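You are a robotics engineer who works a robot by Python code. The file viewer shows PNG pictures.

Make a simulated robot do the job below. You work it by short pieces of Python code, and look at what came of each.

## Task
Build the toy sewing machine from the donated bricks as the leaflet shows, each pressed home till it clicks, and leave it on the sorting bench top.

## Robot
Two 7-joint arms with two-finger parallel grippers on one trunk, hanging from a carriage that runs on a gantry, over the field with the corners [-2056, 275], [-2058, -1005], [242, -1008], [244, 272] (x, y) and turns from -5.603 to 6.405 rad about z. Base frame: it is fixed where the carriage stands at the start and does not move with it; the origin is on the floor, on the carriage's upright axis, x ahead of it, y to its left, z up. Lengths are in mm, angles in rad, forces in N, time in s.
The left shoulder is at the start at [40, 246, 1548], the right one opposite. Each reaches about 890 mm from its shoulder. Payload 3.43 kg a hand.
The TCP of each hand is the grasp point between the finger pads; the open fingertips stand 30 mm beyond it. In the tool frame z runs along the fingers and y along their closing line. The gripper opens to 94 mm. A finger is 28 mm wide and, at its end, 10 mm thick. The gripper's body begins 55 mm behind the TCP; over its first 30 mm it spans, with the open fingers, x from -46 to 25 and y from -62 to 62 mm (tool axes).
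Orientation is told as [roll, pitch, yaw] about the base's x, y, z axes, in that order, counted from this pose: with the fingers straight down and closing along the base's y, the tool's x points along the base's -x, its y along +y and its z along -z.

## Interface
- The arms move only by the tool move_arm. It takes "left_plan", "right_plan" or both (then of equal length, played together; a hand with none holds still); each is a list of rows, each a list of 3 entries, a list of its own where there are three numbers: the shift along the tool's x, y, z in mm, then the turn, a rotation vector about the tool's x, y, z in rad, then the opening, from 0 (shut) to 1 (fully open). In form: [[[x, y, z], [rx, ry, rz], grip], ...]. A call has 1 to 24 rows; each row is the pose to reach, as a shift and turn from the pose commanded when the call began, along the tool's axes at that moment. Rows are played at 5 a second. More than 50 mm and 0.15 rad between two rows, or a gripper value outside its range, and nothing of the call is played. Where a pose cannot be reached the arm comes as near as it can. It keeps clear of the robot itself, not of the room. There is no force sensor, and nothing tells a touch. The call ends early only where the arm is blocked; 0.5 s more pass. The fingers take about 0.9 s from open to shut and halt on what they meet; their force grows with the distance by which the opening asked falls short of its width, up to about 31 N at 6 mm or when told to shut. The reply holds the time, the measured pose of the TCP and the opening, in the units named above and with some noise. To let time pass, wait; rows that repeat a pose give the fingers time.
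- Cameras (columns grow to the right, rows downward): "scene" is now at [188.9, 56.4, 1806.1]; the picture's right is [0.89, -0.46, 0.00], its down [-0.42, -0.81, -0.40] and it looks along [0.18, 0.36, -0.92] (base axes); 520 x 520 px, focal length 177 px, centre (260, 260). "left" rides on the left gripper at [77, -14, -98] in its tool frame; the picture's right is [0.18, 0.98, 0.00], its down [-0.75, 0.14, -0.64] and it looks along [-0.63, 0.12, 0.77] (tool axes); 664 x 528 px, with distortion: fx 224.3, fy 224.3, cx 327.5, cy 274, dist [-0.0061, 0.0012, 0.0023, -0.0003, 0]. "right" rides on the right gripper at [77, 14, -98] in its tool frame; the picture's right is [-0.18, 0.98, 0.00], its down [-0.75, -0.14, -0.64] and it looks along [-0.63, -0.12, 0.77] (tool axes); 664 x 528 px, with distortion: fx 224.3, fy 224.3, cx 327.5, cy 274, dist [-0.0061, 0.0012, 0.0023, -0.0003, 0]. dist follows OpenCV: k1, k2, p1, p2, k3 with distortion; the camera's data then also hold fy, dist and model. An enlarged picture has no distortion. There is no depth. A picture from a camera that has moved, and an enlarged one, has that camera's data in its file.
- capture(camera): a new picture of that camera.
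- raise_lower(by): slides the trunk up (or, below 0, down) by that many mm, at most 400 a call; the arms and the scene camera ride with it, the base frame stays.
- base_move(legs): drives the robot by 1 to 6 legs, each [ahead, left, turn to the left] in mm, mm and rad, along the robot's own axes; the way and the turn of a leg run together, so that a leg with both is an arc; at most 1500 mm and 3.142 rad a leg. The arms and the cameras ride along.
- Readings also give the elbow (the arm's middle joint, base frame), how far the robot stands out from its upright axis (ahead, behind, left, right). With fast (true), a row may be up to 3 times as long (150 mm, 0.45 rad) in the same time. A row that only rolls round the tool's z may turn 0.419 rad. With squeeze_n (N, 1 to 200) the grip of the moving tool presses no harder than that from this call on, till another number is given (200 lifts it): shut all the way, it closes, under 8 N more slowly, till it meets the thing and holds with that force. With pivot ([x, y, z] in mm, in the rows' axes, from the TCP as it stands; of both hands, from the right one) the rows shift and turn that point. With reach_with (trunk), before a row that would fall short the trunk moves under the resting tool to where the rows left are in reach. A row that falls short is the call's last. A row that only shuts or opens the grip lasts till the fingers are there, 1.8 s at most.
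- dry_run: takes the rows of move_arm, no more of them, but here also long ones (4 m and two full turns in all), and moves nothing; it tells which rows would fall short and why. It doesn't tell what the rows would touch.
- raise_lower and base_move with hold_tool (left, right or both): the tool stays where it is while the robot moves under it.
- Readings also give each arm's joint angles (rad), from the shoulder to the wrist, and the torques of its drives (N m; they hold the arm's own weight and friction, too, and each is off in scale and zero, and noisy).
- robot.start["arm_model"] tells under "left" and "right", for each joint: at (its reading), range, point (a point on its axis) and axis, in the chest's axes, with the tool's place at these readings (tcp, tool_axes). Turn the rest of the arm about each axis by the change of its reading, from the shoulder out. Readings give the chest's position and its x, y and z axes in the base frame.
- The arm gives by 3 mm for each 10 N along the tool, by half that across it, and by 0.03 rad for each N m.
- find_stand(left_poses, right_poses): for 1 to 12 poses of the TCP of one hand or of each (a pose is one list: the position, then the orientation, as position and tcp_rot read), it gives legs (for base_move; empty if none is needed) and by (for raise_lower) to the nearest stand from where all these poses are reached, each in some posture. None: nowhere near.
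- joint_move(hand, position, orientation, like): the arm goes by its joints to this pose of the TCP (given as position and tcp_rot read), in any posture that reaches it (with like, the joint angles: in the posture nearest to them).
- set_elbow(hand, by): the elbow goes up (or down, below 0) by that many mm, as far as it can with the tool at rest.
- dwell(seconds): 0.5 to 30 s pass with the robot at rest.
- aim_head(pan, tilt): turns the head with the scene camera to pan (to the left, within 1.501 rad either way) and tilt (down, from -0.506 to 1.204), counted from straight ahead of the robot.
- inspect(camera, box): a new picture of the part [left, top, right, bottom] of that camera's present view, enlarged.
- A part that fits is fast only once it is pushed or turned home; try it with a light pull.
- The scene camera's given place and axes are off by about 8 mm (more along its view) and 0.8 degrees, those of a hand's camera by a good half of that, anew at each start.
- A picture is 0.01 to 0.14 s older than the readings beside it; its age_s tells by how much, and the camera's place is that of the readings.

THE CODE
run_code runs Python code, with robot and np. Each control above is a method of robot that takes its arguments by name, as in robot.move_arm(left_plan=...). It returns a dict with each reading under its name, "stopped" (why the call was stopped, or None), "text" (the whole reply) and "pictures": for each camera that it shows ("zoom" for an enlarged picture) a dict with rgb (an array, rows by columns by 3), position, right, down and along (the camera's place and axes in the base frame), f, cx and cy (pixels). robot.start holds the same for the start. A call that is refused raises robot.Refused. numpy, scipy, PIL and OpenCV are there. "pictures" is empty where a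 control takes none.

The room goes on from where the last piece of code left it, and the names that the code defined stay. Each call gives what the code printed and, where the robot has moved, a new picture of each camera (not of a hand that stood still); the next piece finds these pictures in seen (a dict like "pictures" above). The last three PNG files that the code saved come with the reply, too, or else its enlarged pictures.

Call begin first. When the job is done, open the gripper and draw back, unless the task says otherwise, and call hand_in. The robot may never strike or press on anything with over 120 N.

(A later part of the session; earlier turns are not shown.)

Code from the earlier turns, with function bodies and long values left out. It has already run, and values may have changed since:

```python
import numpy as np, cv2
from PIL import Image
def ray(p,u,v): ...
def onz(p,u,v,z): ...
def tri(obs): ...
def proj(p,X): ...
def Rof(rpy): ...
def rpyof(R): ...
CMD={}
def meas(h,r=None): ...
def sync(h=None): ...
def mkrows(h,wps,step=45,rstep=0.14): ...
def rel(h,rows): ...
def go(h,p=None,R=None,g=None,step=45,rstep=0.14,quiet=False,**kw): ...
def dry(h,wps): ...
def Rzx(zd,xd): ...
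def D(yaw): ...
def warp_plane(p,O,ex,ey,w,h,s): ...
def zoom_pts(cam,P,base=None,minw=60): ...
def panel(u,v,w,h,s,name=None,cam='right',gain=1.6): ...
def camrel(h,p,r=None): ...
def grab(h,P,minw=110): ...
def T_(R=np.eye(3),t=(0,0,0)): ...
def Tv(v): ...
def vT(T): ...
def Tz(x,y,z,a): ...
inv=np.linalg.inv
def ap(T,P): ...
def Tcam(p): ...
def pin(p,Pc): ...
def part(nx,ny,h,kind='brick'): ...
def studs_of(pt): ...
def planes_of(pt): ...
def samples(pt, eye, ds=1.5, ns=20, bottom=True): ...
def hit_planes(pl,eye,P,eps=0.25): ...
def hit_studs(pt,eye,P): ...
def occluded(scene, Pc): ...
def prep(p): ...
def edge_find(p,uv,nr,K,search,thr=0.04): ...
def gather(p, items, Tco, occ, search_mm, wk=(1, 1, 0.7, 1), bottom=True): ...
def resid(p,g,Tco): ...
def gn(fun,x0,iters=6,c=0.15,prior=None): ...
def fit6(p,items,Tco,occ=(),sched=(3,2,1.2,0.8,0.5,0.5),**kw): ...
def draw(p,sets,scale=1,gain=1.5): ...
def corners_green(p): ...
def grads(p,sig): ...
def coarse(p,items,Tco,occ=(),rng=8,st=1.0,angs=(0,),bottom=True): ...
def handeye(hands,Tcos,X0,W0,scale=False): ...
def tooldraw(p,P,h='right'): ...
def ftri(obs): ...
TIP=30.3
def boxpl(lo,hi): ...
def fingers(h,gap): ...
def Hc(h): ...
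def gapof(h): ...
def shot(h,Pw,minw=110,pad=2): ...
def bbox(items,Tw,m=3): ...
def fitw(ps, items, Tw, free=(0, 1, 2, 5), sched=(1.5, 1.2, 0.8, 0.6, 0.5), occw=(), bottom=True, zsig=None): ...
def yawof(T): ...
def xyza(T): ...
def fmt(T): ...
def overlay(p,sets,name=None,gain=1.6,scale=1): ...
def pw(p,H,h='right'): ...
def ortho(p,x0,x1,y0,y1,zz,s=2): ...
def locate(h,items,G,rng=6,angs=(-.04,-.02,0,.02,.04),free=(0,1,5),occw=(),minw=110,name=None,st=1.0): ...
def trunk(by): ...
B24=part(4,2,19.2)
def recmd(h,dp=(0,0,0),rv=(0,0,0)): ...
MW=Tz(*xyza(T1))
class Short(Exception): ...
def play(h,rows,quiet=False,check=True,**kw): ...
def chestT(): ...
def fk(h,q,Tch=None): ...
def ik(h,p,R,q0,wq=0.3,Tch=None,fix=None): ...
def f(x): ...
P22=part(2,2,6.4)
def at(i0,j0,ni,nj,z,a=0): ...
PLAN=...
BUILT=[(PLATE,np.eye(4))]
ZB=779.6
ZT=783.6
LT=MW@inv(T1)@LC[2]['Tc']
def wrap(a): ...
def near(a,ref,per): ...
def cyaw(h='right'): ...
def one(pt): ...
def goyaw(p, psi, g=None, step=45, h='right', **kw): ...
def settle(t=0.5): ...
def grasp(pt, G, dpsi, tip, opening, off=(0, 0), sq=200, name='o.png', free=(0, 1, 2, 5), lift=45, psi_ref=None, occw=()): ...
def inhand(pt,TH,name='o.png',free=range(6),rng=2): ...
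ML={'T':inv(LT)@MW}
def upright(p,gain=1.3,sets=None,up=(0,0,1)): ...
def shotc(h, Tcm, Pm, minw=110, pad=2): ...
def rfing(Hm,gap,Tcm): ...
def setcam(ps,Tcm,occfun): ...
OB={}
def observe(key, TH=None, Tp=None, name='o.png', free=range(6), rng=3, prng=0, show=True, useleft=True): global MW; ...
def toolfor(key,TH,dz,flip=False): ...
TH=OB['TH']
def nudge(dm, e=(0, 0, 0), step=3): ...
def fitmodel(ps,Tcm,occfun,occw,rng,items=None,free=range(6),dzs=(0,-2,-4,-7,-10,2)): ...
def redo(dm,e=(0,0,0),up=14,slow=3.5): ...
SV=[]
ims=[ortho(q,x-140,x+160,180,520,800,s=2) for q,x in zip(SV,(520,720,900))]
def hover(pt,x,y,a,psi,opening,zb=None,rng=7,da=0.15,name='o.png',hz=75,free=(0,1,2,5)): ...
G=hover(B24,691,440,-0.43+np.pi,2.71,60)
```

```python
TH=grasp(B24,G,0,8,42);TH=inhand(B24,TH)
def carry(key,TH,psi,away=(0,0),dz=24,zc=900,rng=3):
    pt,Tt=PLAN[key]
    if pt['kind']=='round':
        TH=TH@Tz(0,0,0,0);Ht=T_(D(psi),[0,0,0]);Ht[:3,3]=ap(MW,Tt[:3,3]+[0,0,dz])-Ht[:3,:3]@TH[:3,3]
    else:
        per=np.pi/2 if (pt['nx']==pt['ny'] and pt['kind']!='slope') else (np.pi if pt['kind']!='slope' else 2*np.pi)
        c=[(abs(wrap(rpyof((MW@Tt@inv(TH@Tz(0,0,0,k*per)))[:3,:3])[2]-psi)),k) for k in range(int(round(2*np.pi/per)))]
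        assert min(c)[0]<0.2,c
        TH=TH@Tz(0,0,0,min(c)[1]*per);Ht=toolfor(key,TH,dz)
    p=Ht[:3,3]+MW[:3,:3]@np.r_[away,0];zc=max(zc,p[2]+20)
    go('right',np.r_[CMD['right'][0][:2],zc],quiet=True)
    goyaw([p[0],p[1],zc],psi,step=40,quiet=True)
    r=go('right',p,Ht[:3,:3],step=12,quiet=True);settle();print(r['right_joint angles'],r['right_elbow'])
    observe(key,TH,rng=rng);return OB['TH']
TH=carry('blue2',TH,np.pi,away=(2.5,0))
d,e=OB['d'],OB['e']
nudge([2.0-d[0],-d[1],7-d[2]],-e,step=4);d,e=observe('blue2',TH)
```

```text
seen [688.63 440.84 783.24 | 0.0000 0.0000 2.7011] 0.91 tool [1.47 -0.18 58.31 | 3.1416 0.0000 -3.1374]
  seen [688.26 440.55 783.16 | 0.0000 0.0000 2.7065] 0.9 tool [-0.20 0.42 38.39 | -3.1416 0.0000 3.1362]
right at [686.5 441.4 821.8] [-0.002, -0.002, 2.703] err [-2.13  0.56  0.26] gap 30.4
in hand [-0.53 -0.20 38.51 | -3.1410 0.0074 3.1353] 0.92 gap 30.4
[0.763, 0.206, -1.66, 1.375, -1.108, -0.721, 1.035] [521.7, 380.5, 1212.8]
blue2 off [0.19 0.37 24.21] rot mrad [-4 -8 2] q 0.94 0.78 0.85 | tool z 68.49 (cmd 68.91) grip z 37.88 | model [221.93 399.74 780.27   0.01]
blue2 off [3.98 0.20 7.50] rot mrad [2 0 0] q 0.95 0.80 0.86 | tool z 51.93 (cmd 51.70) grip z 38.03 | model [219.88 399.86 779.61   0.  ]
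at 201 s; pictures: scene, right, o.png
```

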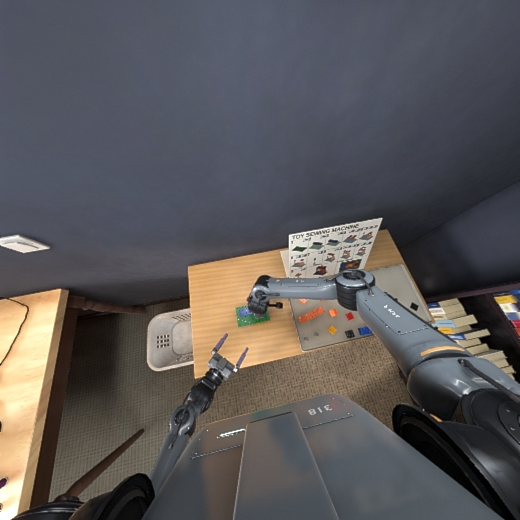

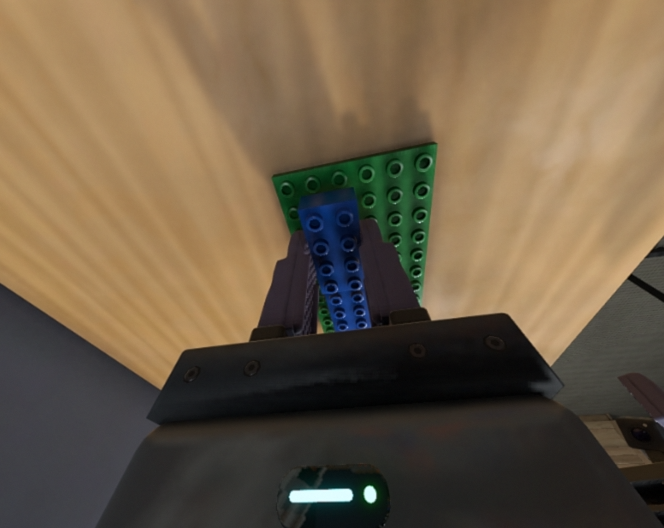

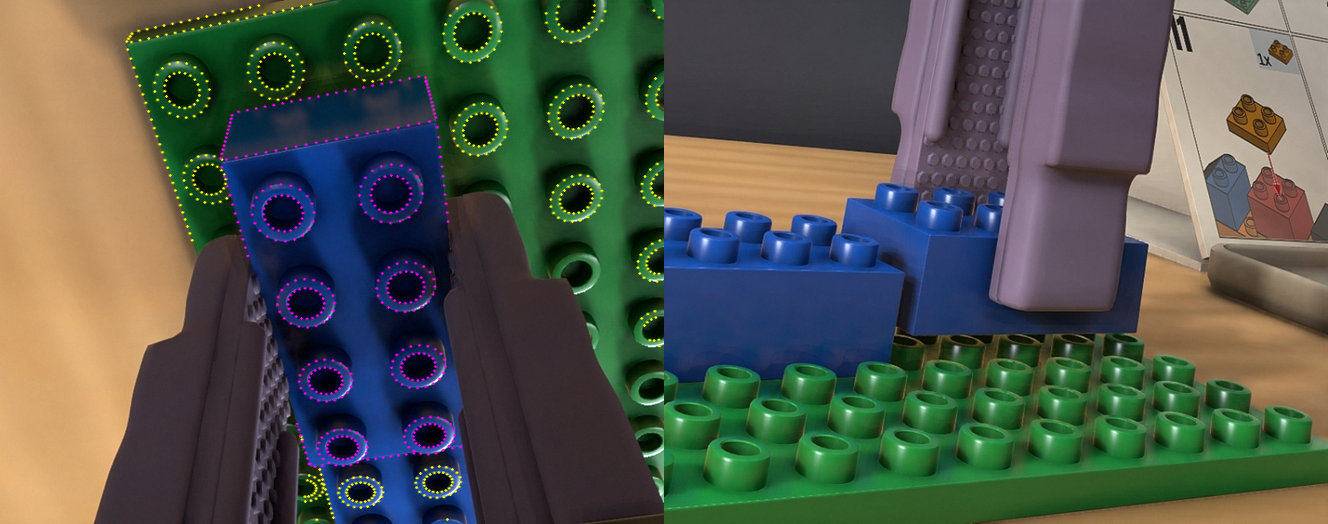

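```python
def updMW():
    global MW
    T=LT@ML['T'];MW=Tz(T[0,3],T[1,3],ZB,yawof(T))
def enter(key,TH,tries=7,up=9,ztar=2.8,rot=True,bias=(0,0),**kw):
    pt,Tt=PLAN[key];zc=None
    for k in range(tries):
        d,e=OB['d'].copy(),OB['e'].copy()
        if d[2]<4.05 and max(abs(d[0]),abs(d[1]))<0.55: print('entered');return True
        if zc is None: zc=CMD['right'][0][2]+ztar-d[2]
        gain=1.0 if k==0 else 0.8
        if not rot: e[:2]=0
        e=np.where(np.abs(e)>0.003,e,0)*(0.8 if d[2]>4.8 else 0.5)
        redo([-(d[0]-bias[0])*gain,-(d[1]-bias[1])*gain,zc-CMD['right'][0][2]],-e,up=up,slow=3);observe(key,TH,**kw);updMW()
    d=OB['d'];return d[2]<4.05 and max(abs(d[0]),abs(d[1]))<0.55
def press(key,TH,depths=(7,10,13),**kw):
    # depth: how far the aim lies below the seated height
    z0=CMD['right'][0][2]+(OB['Hm'][2,3]-(inv(MW)@Hc('right'))[2,3])-OB['d'][2]
    for dp in depths:
        nudge([0,0,z0-dp-CMD['right'][0][2]],step=2);
        d,e=observe(key,TH,**kw)
    nudge([0,0,z0-0.7-CMD['right'][0][2]],step=4)
    return d
def observe_guess(): pass
ok=enter('blue2',TH)
if ok: press('blue2',TH,depths=(7,11))
```

```text
blue2 off [-0.13 0.03 3.50] rot mrad [4 -2 2] q 0.93 0.78 0.91 | tool z 47.89 (cmd 47.00) grip z 37.99 | model [220.03 399.96 778.92   0.  ]
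entered
blue2 off [-0.18 0.08 0.02] rot mrad [3 1 2] q 0.92 0.77 0.91 | tool z 44.47 (cmd 37.39) grip z 38.05 | model [220.02 399.96 772.66   0.  ]
blue2 off [-0.17 0.08 0.02] rot mrad [3 1 2] q 0.92 0.78 0.91 | tool z 44.45 (cmd 33.39) grip z 38.03 | model [220.03 399.95 768.69   0.  ]
at 207 s; pictures: scene, right, o.png
```

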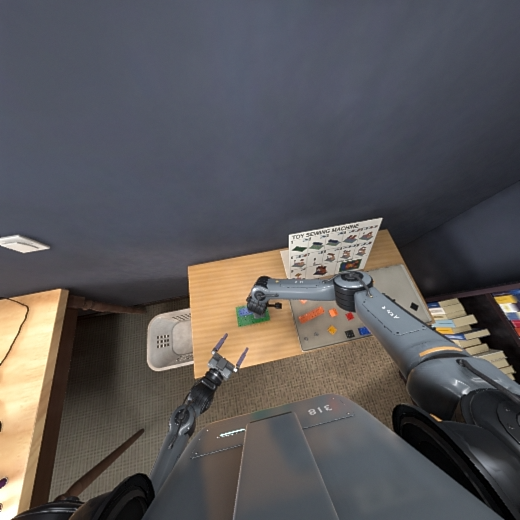

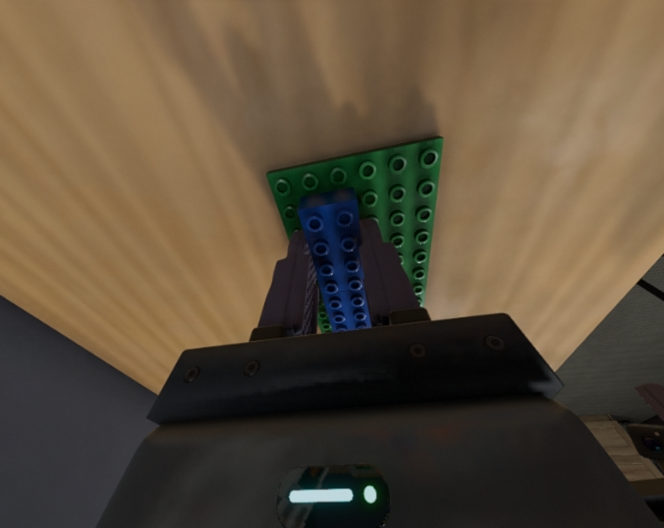

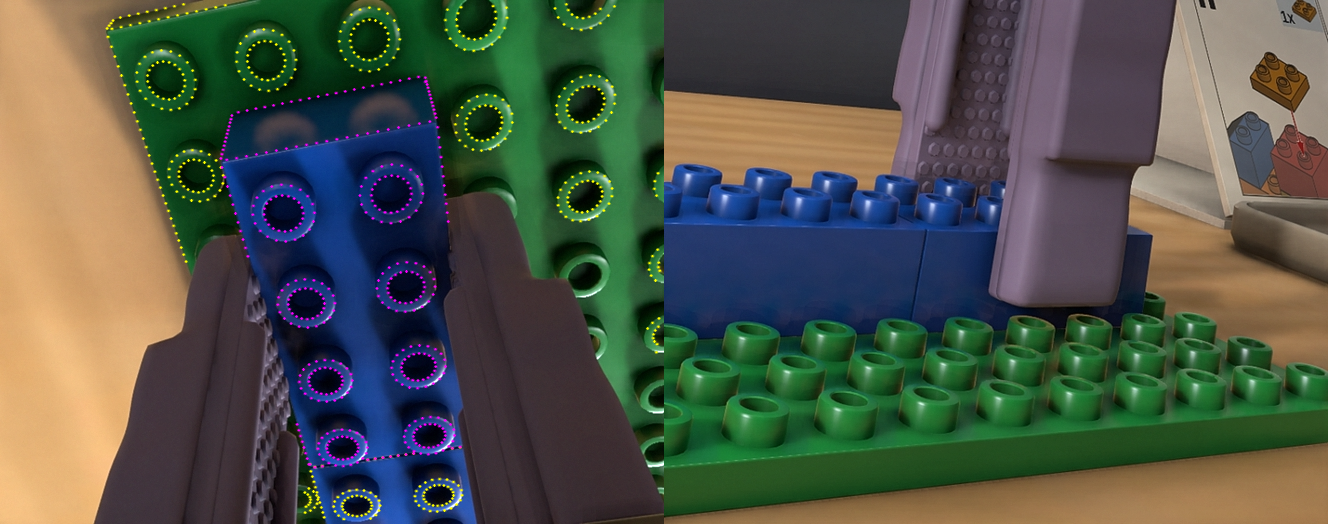

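```python
def release(key,opening,up=25,check=True):
    go('right',g=opening/94,quiet=True);nudge([0,0,up],step=6)
    if check:
        d,e=observe(key,Tp=PLAN[key][1]);updMW()
        if abs(d[2])<0.6 and max(abs(d[:2]))<0.6: BUILT.append(PLAN[key]);print(key,'HOME')
release('blue2',42)
G=hover(B24,737,215,0,np.pi/2,80)
```

```text
blue2 off [-0.09 0.04 0.08] rot mrad [4 -0 0] q 0.91 0.78 0.88 | tool z 69.29 (cmd 68.69) grip z 62.81 | model [220.02 399.69 779.2    0.  ]
blue2 HOME
found [736.51 216.39 782.32 | 0.0000 0.0000 -0.0233] 0.83 [0.251, 1.473, -1.627, 1.785, -0.206, -0.307, 1.635]
at 216 s; pictures: scene, right, o.png
```

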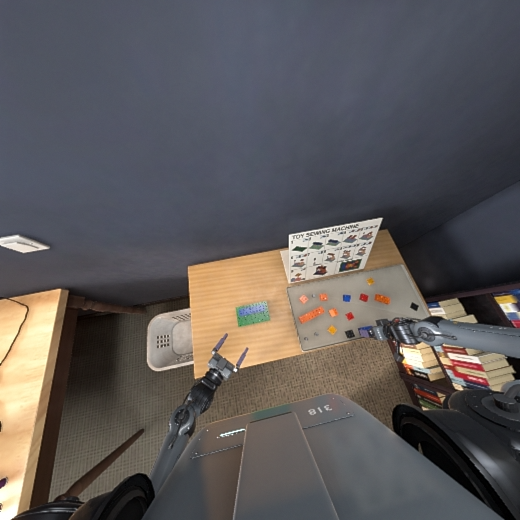

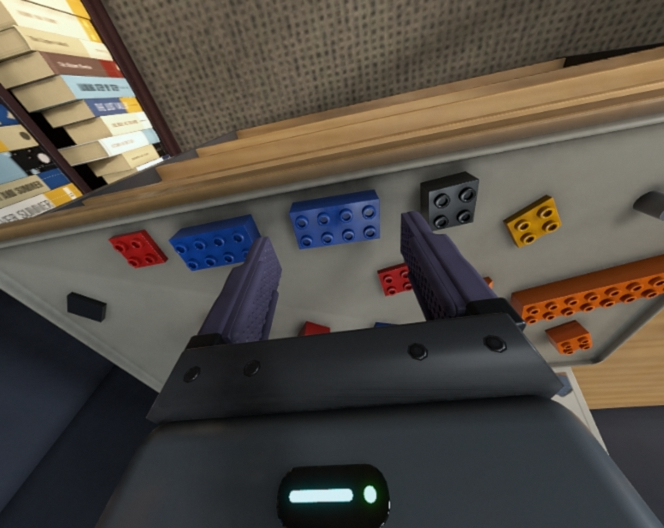

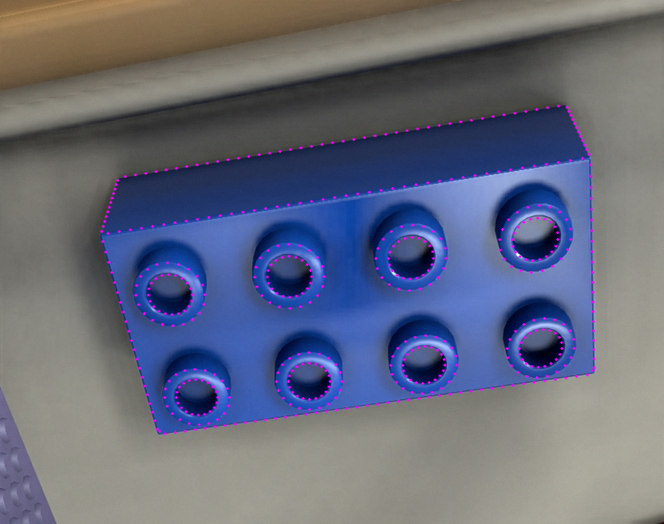

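```python
TH=grasp(B24,G,np.pi/2,9,76,off=(0,-1.5));TH=inhand(B24,TH)
TH=carry('blue3',TH,np.pi/2,away=(0,-2.5),dz=27)
```

```text
seen [737.18 215.09 782.49 | 0.0000 0.0000 -0.0236] 0.88 tool [-0.21 -0.71 58.33 | 3.1416 0.0000 -1.5706]
  seen [736.70 216.10 782.89 | 0.0000 0.0000 -0.0232] 0.93 tool [-2.51 0.51 38.90 | -3.1416 0.0000 -1.5712]
right at [735.5 215.2 821.4] [0.001, 0.0, 1.554] err [-1.65  1.61 -0.39] gap 62.5
in hand [-2.86 -0.30 39.01 | -3.1305 0.0046 -1.5700] 0.92 gap 62.5
[0.66, 0.065, -1.569, 1.3, -1.178, -0.834, 2.623] [474.5, 358.0, 1192.0]
blue3 off [0.67 -2.91 27.92] rot mrad [-7 2 7] q 0.85 0.78 0.88 | tool z 72.77 (cmd 72.44) grip z 38.42 | model [219.94 400.6  779.29  -0.  ]
at 228 s; pictures: scene, right, o.png
```

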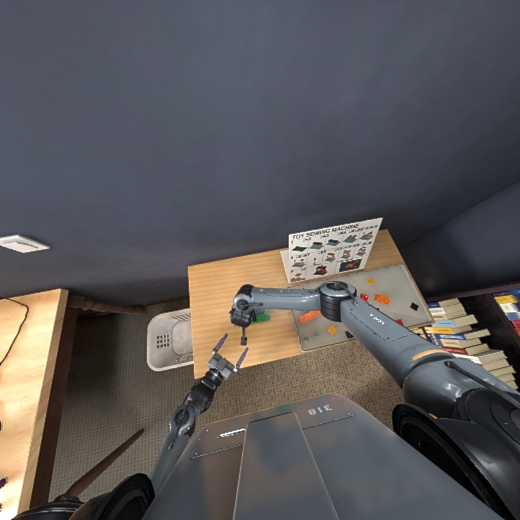

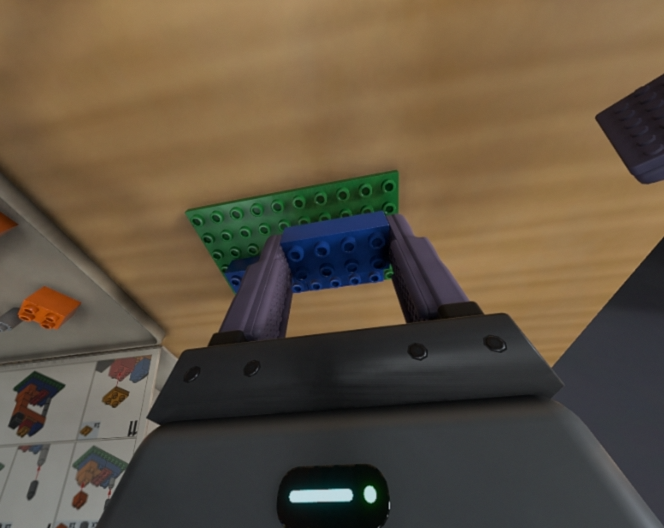

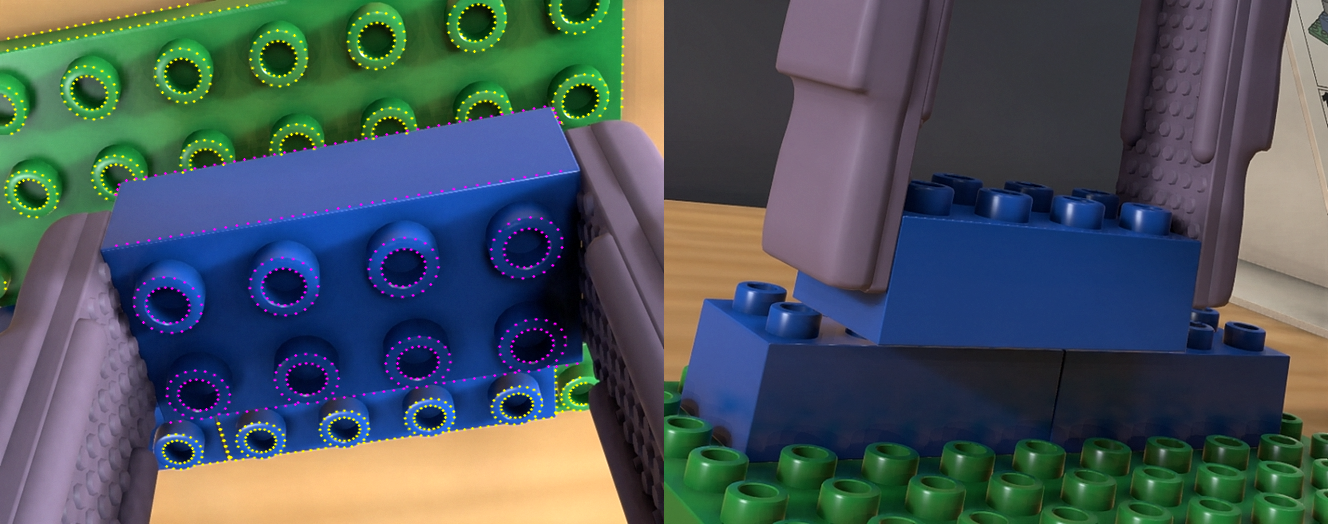

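```python
d,e=OB['d'],OB['e']
nudge([-d[0],-2.0-d[1],7.5-d[2]],-e,step=4);d,e=observe('blue3',TH)
ok=enter('blue3',TH)
if ok: d=press('blue3',TH,depths=(7,11))
```

```text
blue3 off [0.11 -2.63 7.91] rot mrad [-1 5 -4] q 0.85 0.78 0.85 | tool z 52.74 (cmd 52.01) grip z 38.43 | model [219.92 401.12 779.03  -0.  ]
blue3 off [-0.91 -0.32 4.26] rot mrad [-2 -3 2] q 0.85 0.75 0.86 | tool z 49.15 (cmd 46.90) grip z 38.47 | model [220.78 401.49 777.45  -0.  ]
blue3 off [0.05 -0.03 3.65] rot mrad [-5 -4 -1] q 0.84 0.74 0.87 | tool z 48.53 (cmd 46.90) grip z 38.47 | model [220.51 401.46 778.05  -0.  ]
entered
blue3 off [0.03 0.19 0.34] rot mrad [2 -3 -0] q 0.82 0.74 0.87 | tool z 45.16 (cmd 37.88) grip z 38.41 | model [220.49 401.38 772.34  -0.  ]
blue3 off [-0.01 0.21 0.08] rot mrad [6 2 0] q 0.82 0.74 0.88 | tool z 44.76 (cmd 33.88) grip z 38.27 | model [220.48 401.28 768.73  -0.  ]
at 238 s; pictures: scene, right, o.png
```

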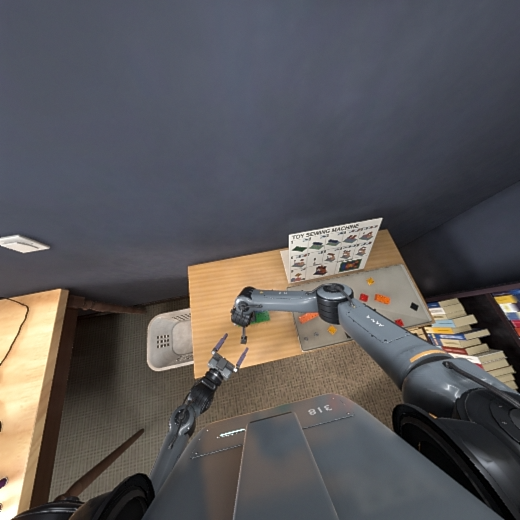

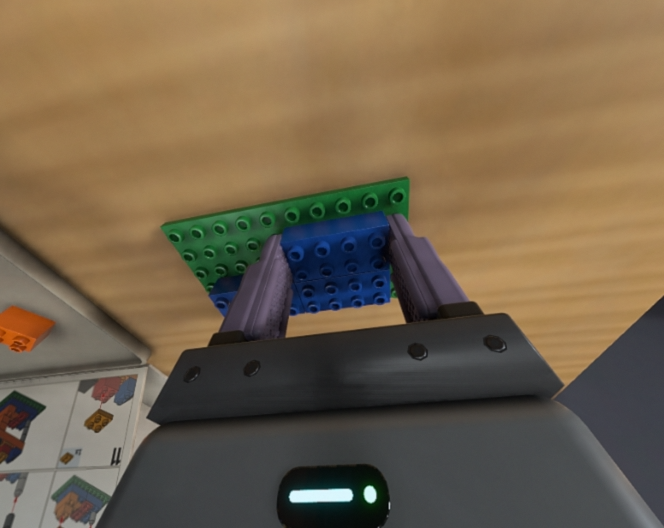

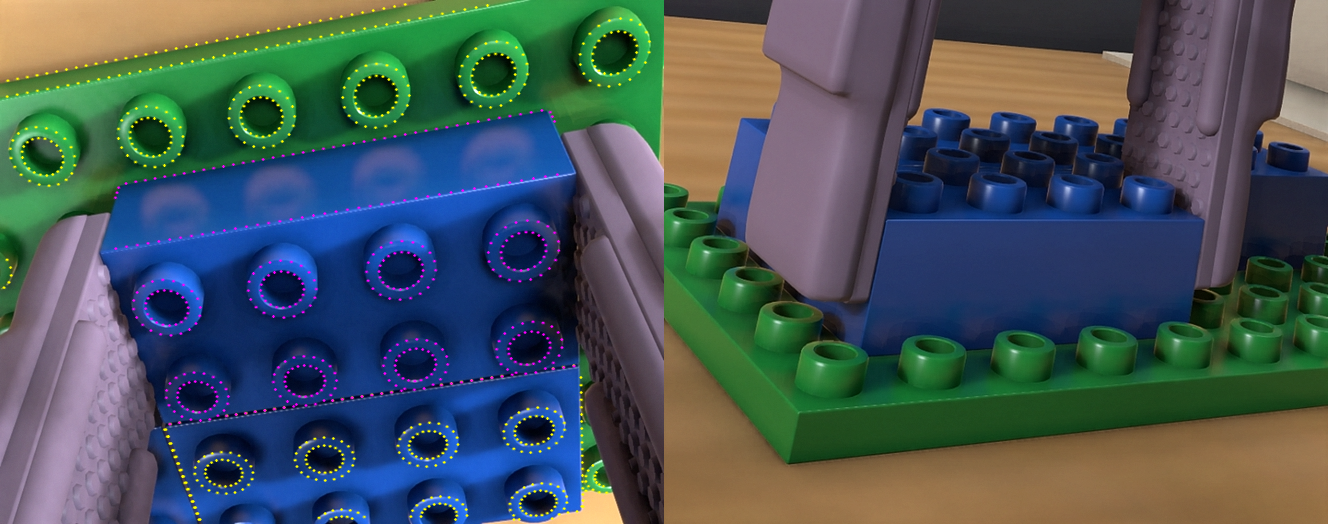

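```python
release('blue3',74)
G=hover(B24,835,218,np.pi+0.02,np.pi,50)
```

```text
blue3 off [0.03 0.25 0.04] rot mrad [4 1 1] q 0.80 0.76 0.90 | tool z 70.47 (cmd 69.18) grip z 64.03 | model [219.96 401.13 778.32  -0.  ]
blue3 HOME
found [834.12 219.30 782.01 | -0.0000 0.0000 -3.1182] 0.91 [0.564, 1.496, -1.962, 1.546, -0.175, -0.04, 0.037]
at 246 s; pictures: scene, right, o.png
```

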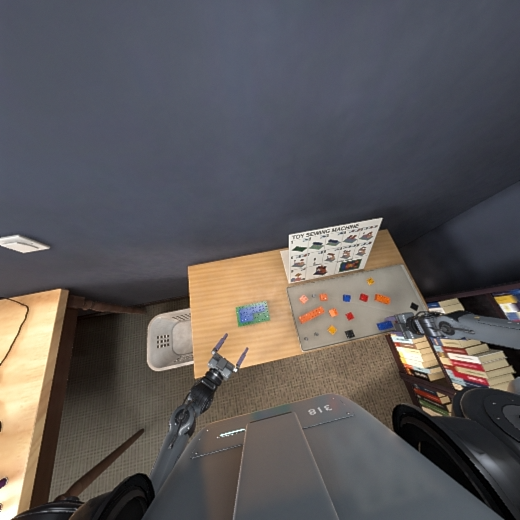

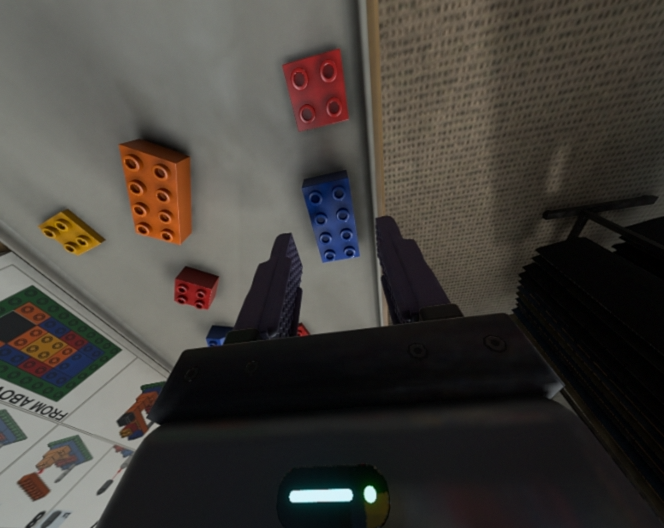

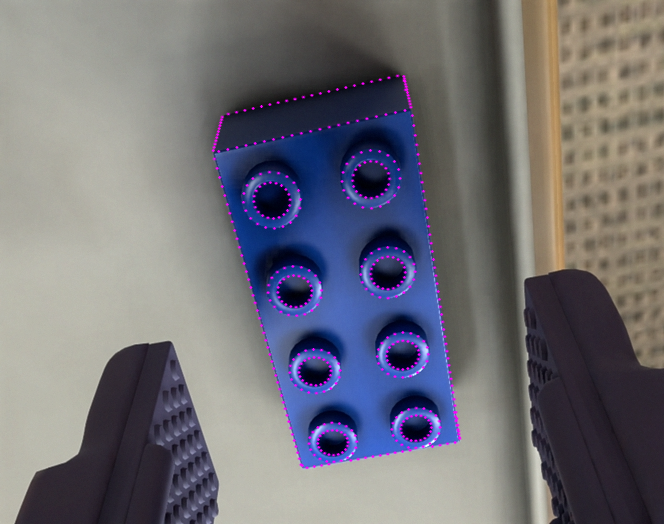

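```python
ZBIAS=0.6
def grasp2(pt,G,dpsi,tip,opening,off=(0,0),sq=200,tol=(0.8,0.8,0.35),lift=45,tries=6,free=(0,1,2,5),name='o.png',zb=ZBIAS):
    I=one(pt);psi=near(yawof(G)+dpsi,near(cyaw(),np.pi,2*np.pi),2*np.pi)
    c=ap(G,[off[0],off[1],0]);goyaw([c[0],c[1],G[2,3]+zb+pt['h']+10+TIP],psi,g=opening/94,step=12,quiet=True);settle()
    for k in range(tries+1):
        T1,q,p=locate('right',I,G,rng=2.5,angs=(-.02,0,.02) if pt['kind']!='round' else (0,),free=free,st=0.5)
        if q<0.45 or np.linalg.norm(T1[:3,3]-G[:3,3])>4:
            overlay(p,[(I,T1,(255,0,255),[])],name);raise Short('part not where expected %s %.2f'%(fmt(T1),q))
        Gn=Tz(*xyza(T1));c=ap(Gn,[off[0],off[1],zb+tip+TIP]);err=c-CMD['right'][0]
        print('  seen',fmt(T1),round(q,2),'to go',err)
        if k>0 and np.all(np.abs(err)<tol): break
        if k==tries: raise Short('not settled')
        G=Gn;R=D(near(yawof(G)+dpsi,psi,2*np.pi)) if pt['kind']!='round' else D(psi)
        tgt=CMD['right'][0]+err*(1 if k<2 else 0.7);g=opening/94
        top=np.r_[tgt[:2],tgt[2]+9]
        rows=[(top,R,g),(top,R,g)]+[(top+(tgt-top)*j/3,R,g) for j in (1,2,3)]
        play('right',rows,quiet=True);settle()
    TH=inv(p['H'])@Gn
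    go('right',g=0.0,squeeze_n=sq)
    go('right',CMD['right'][0]+[0,0,lift],step=8,quiet=True);settle()
    return TH
TH=grasp2(B24,G,0,19.2+1.4,32,lift=12);TH=inhand(B24,TH)
```

```text
seen [834.00 218.21 782.33 | 0.0000 0.0000 -3.1203] 0.91 to go [-0.12 -1.09 -8.28]
  seen [834.93 218.44 783.12 | 0.0000 0.0000 -3.1229] 0.92 to go [0.93 0.23 0.78]
  seen [834.31 217.27 783.17 | 0.0000 0.0000 -3.1161] 0.9 to go [-0.62 -1.17  0.06]
  seen [833.97 218.91 782.09 | 0.0000 0.0000 -3.1189] 0.91 to go [-0.53  1.29 -1.07]
  seen [833.85 219.14 782.29 | 0.0000 0.0000 -3.1216] 0.91 to go [-0.28  0.61 -0.12]
right at [832.6 218.  833.7] [-0.001, -0.001, -3.113] err [-1.53 -0.53 -0.21] gap 24.8
in hand [-0.41 -0.15 51.70 | -3.1388 0.0062 3.1395] 0.94 gap 24.8
at 258 s; pictures: scene, right, o.png
```

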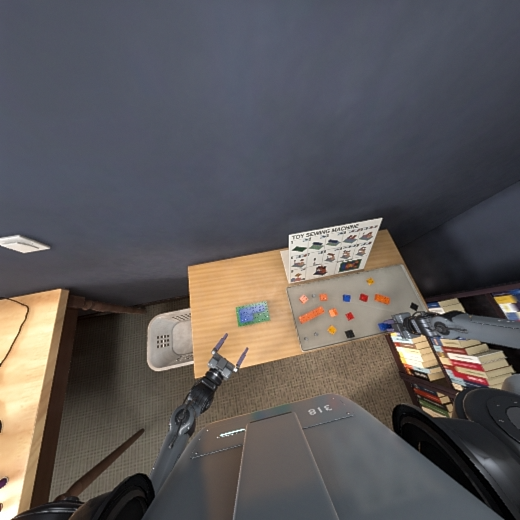

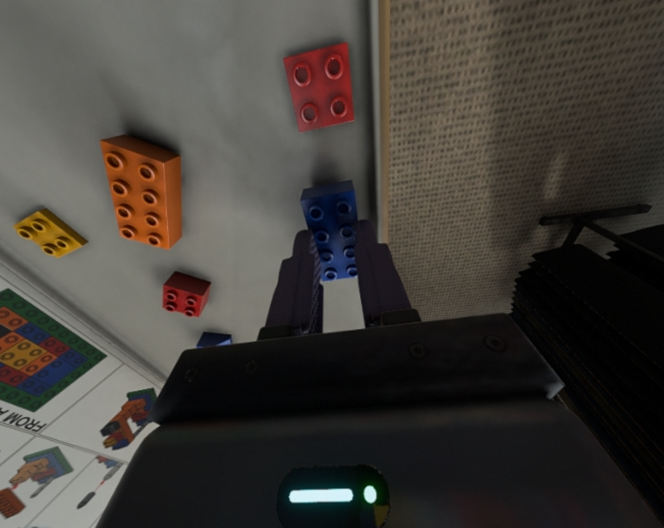

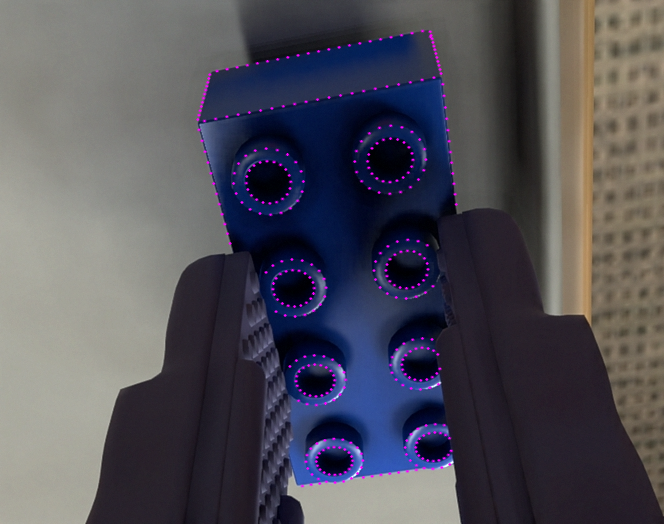

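```python
go('right',[800,280,880],step=15,quiet=True)
TH=carry('blue4',TH,np.pi,away=(3,-3),dz=27)
d,e=OB['d'],OB['e']
nudge([2.5-d[0],-2.5-d[1],8-d[2]],-e,step=4);d,e=observe('blue4',TH)
```

```text
[0.812, 0.239, -1.756, 1.536, -1.134, -0.721, 1.204] [531.8, 392.1, 1222.4]
blue4 off [4.45 -2.49 27.69] rot mrad [-11 -8 5] q 0.87 0.77 0.86 | tool z 85.17 (cmd 85.10) grip z 51.09 | model [219.45 401.25 779.75  -0.  ]
blue4 off [1.41 -1.78 8.10] rot mrad [-1 -0 3] q 0.88 0.74 0.85 | tool z 65.69 (cmd 65.41) grip z 51.19 | model [220.55 400.62 779.6   -0.01]
at 266 s; pictures: scene, right, o.png
```

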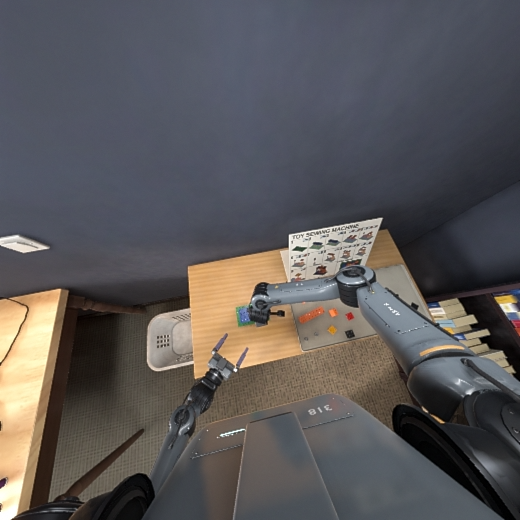

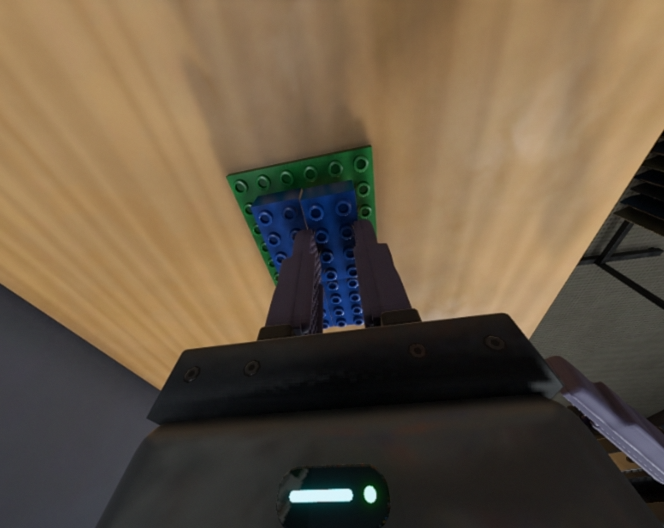

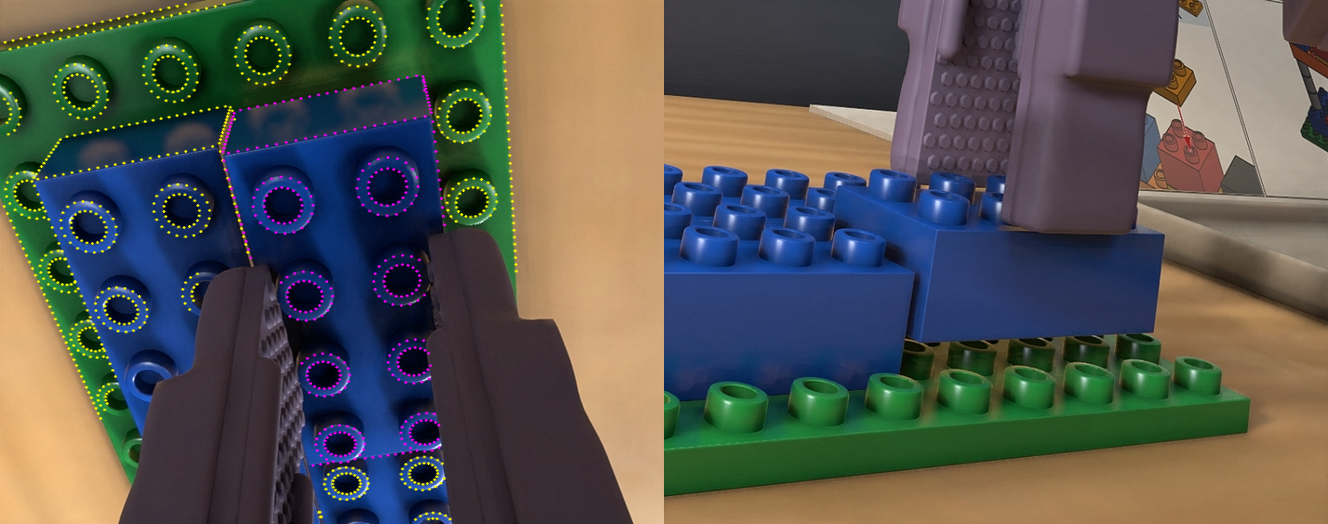

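```python
ok=enter('blue4',TH,ztar=3.0);print(ok)
```

```text
blue4 off [-0.06 -0.16 3.71] rot mrad [-2 5 -1] q 0.88 0.73 0.88 | tool z 61.29 (cmd 60.31) grip z 51.18 | model [220.45 400.71 778.89  -0.  ]
entered
True
at 268 s; pictures: scene, right, o.png
```

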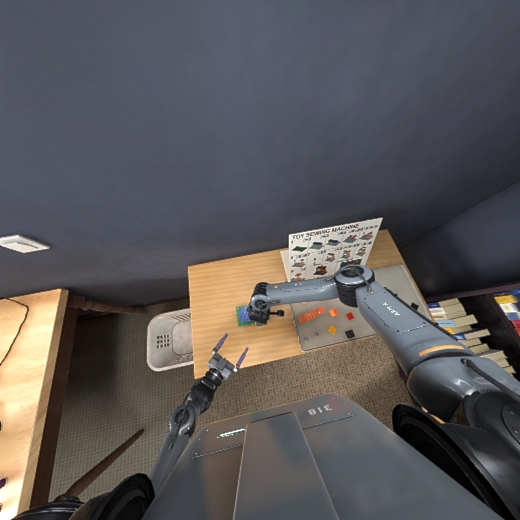

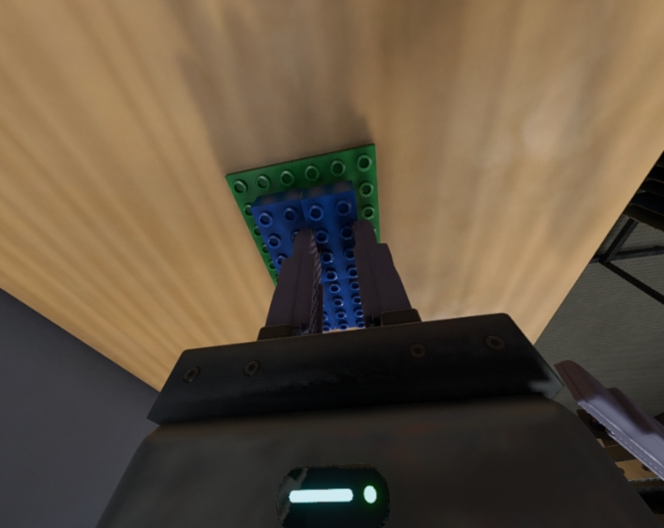

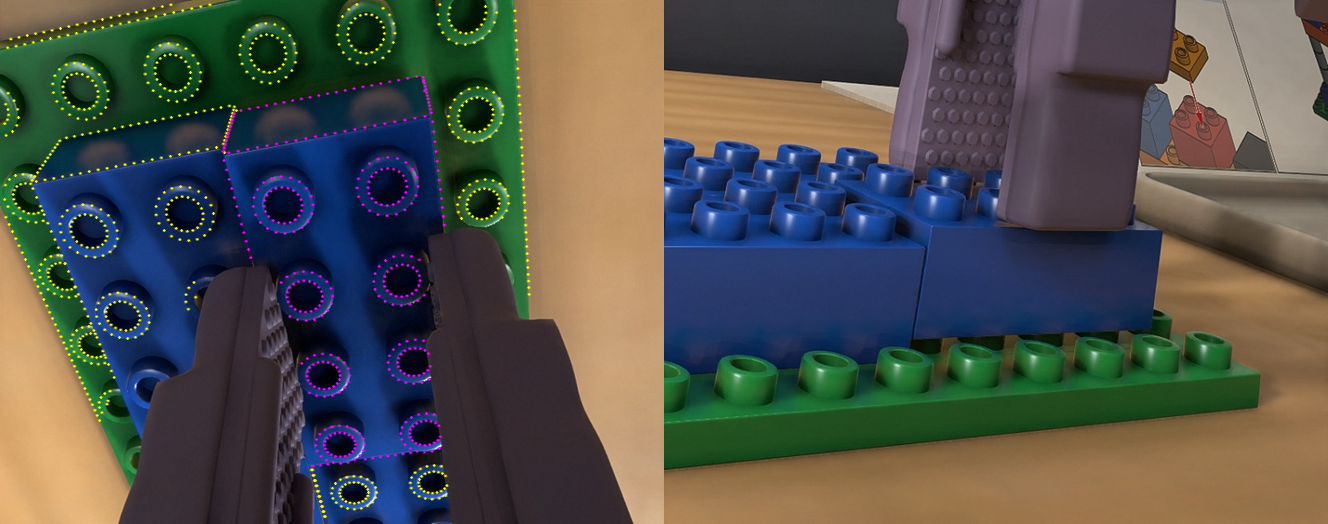

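```python
def tippress(key,depths=(7,11),opening=6,off=(0,0),psi=None,z0=3.6,top=None,**kw):
    pt,Tt=PLAN[key];top=pt['h']+(0 if pt['kind']=='tile' else 4.5) if top is None else top
    c=ap(MW@Tt,[off[0],off[1],top+TIP]);R=D(near(yawof(MW),cyaw() if psi is None else psi,np.pi/2))
    go('right',c+[0,0,max(12,CMD['right'][0][2]-c[2])],R,step=10,quiet=True);go('right',g=opening/94,quiet=True)
    go('right',c+[0,0,z0+2.5],R,step=3,quiet=True);settle()
    Tp=T_(t=(0,0,z0))@Tt;d,e=observe(key,Tp=Tp,**kw)
    print('   tool over part centre',(inv(Tt)@OB['Hm'])[:3,3])
    c[2]+=(inv(MW)@Hc('right'))[2,3]-OB['Hm'][2,3]
    if d[2]>4.15 or max(abs(d[:2]))>0.6: raise Short('not in its studs')
    for dp in depths:
        go('right',c-[0,0,dp],step=2,quiet=True);settle()
        d,e=observe(key,Tp=T_(t=(0,0,0.7))@Tt,**kw)
    go('right',c+[0,0,20],step=4,quiet=True);settle()
def verify(key,**kw):
    d,e=observe(key,Tp=PLAN[key][1],**kw);updMW()
    if abs(d[2])<0.6 and max(abs(d[:2]))<0.6 and not any(b[1] is PLAN[key][1] for b in BUILT): BUILT.append(PLAN[key]);print(key,'HOME')
release('blue4',32,up=12,check=False)
tippress('blue4');verify('blue4')
```

```text
blue4 off [-0.06 -0.14 3.62] rot mrad [-1 6 -0] q 0.90 0.73 0.87 | tool z 67.19 (cmd 66.50) grip z 57.17 | model [220.91 400.56 778.91  -0.02]
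   tool over part centre [ 0.24  2.41 60.79]
blue4 off [-0.15 -0.11 0.09] rot mrad [-10 -0 4] q 0.76 0.73 0.89 | tool z 60.76 (cmd 52.71) grip z 54.31 | model [220.99 400.32 771.84  -0.02]
blue4 off [-0.09 -0.21 0.09] rot mrad [-9 -2 2] q 0.90 0.74 0.86 | tool z 61.02 (cmd 48.71) grip z 54.53 | model [220.85 400.06 767.39  -0.02]
blue4 off [-0.02 -0.07 0.08] rot mrad [-3 -2 2] q 0.90 0.74 0.89 | tool z 80.84 (cmd 79.71) grip z 74.36 | model [221.63 400.38 778.46  -0.02]
blue4 HOME
at 279 s; pictures: scene, right, o.png
```

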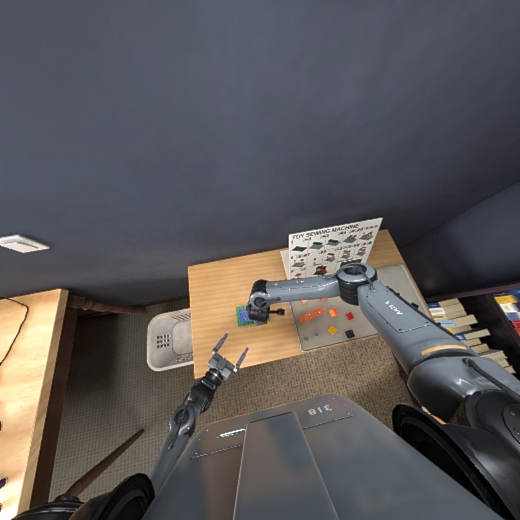

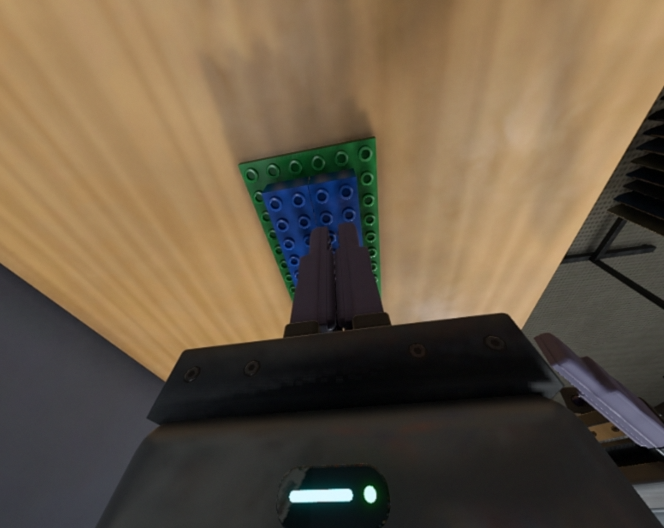

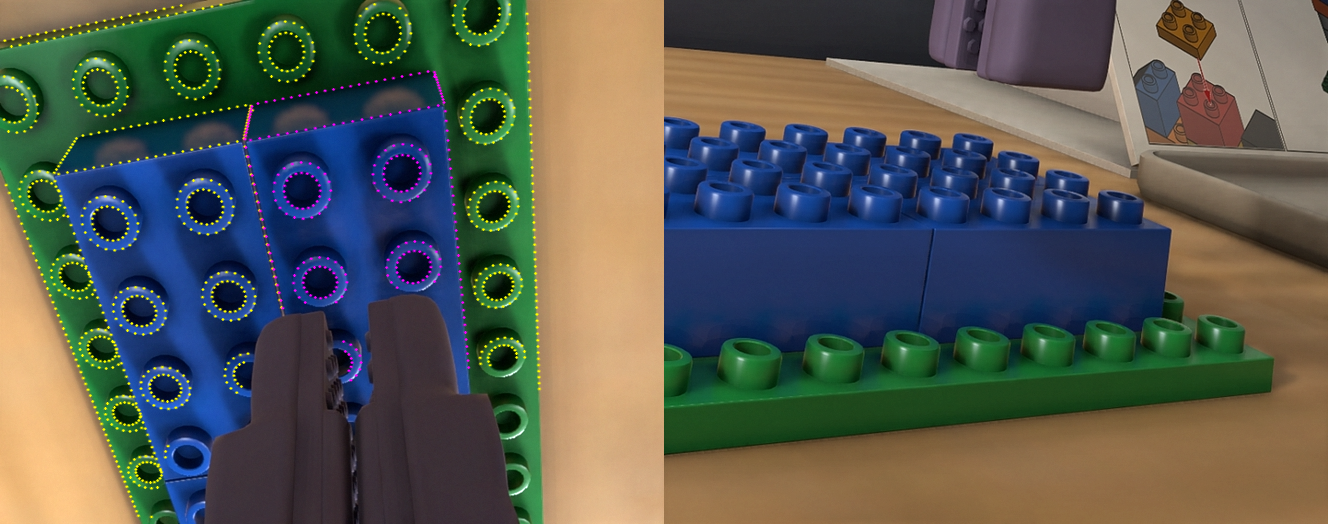

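```python
ZT=783.0
G=hover(P22,690,290,0.17+np.pi,np.pi+0.17,50,hz=65)
TH=grasp2(P22,G,0,6.4+0.5,32,tol=(1,1.2,0.45),lift=12);TH=inhand(P22,TH)
TH=carry('red1',TH,np.pi,dz=10)
```

```text
found [687.46 291.73 782.06 | 0.0000 0.0000 -2.9415] 0.95 [0.778, 1.309, -2.03, 1.761, -0.358, -0.363, 0.086]
  seen [687.15 292.40 782.18 | 0.0000 0.0000 -2.9440] 0.91 to go [-0.31  0.67 -9.39]
  seen [687.55 292.10 780.80 | 0.0000 0.0000 -2.9459] 0.92 to go [ 0.4  -0.3  -1.38]
  seen [687.11 292.93 780.59 | 0.0000 0.0000 -2.9617] 0.9 to go [-0.44  0.83 -0.21]
right at [685.9 292.5 820.9] [-0.001, 0.0, -2.942] err [-1.65  0.4   2.3 ] gap 28.4
in hand [-0.40 -0.79 36.37 | -2.9784 0.0005 -3.1389] 0.92 gap 28.4
[0.853, 0.066, -1.876, 1.379, -1.0, -0.791, 1.218] [474.5, 397.8, 1228.8]
red1 off [0.89 -0.11 11.35] rot mrad [15 -2 2] q 0.77 0.76 0.74 | tool z 71.84 (cmd 71.36) grip z 35.48 | model [220.18 401.57 779.06  -0.02]
at 297 s; pictures: scene, right, o.png
```

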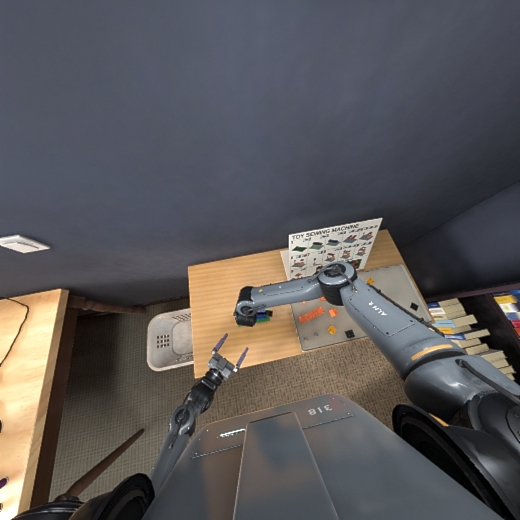

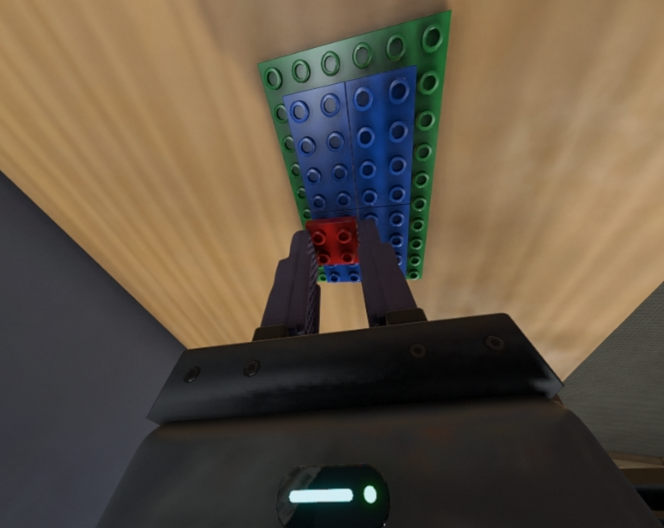

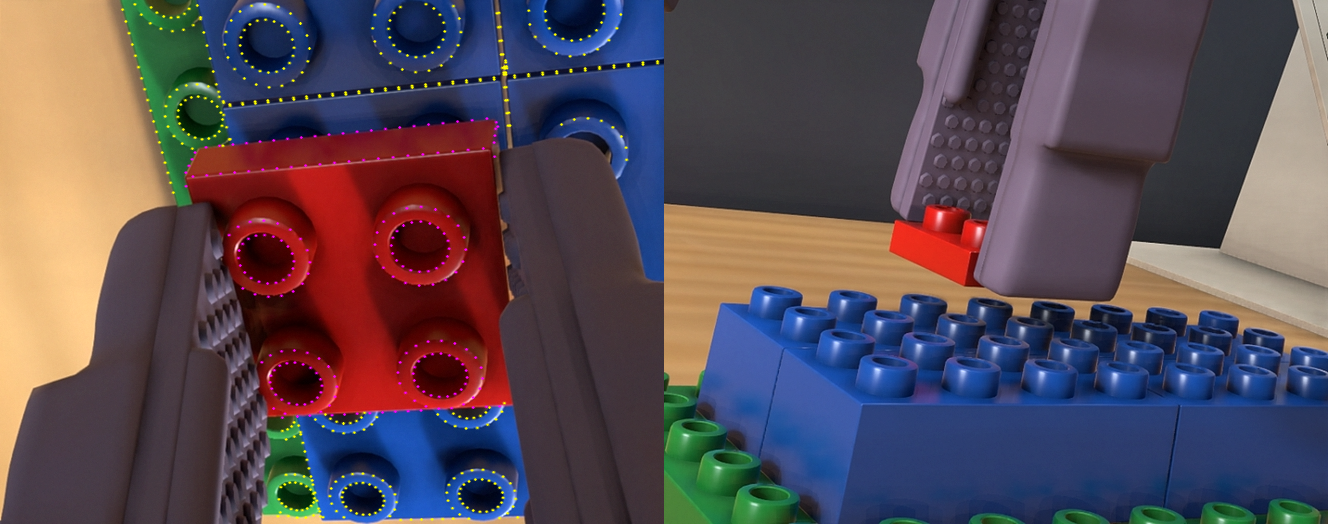

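```python
TIP=30.9
go('right',CMD['right'][0]+[0,0,25],step=10,quiet=True)
H=Tz(345,330,ZB,yawof(MW))@inv(PLAN['red1'][1])@PLAN['red1'][1]
Hh=Hc('right');c=ap(Hh,TH[:3,3])
go('right',CMD['right'][0]+[345-c[0],330-c[1],0],step=25,quiet=True)
c=ap(Hc('right'),TH[:3,3]);go('right',CMD['right'][0]+[0,0,ZB+5-c[2]],step=12,quiet=True)
go('right',CMD['right'][0]+[0,0,-5.6],step=2);settle()
go('right',g=40/94);go('right',CMD['right'][0]+[0,0,20],step=5,quiet=True)
go('right',[345,330,ZB+65],D(np.pi),quiet=True)
G=hover(P22,345,330,np.pi,np.pi,50,zb=ZB,hz=65)
```

```text
right at [342.3 322.9 813.4] [-0.164, 0.004, 3.139] err [-2.51 -0.53 -0.48] gap 28.4
right at [342.9 323.3 814.5] [-0.164, 0.004, 3.141] err [-1.91 -0.13  0.62] gap 40.0
found [344.65 328.93 777.18 | 0.0000 0.0000 3.1374] 0.95 [0.873, 0.447, -2.005, 1.749, -0.894, -0.738, 1.178]
at 308 s; pictures: scene, right, o.png
```

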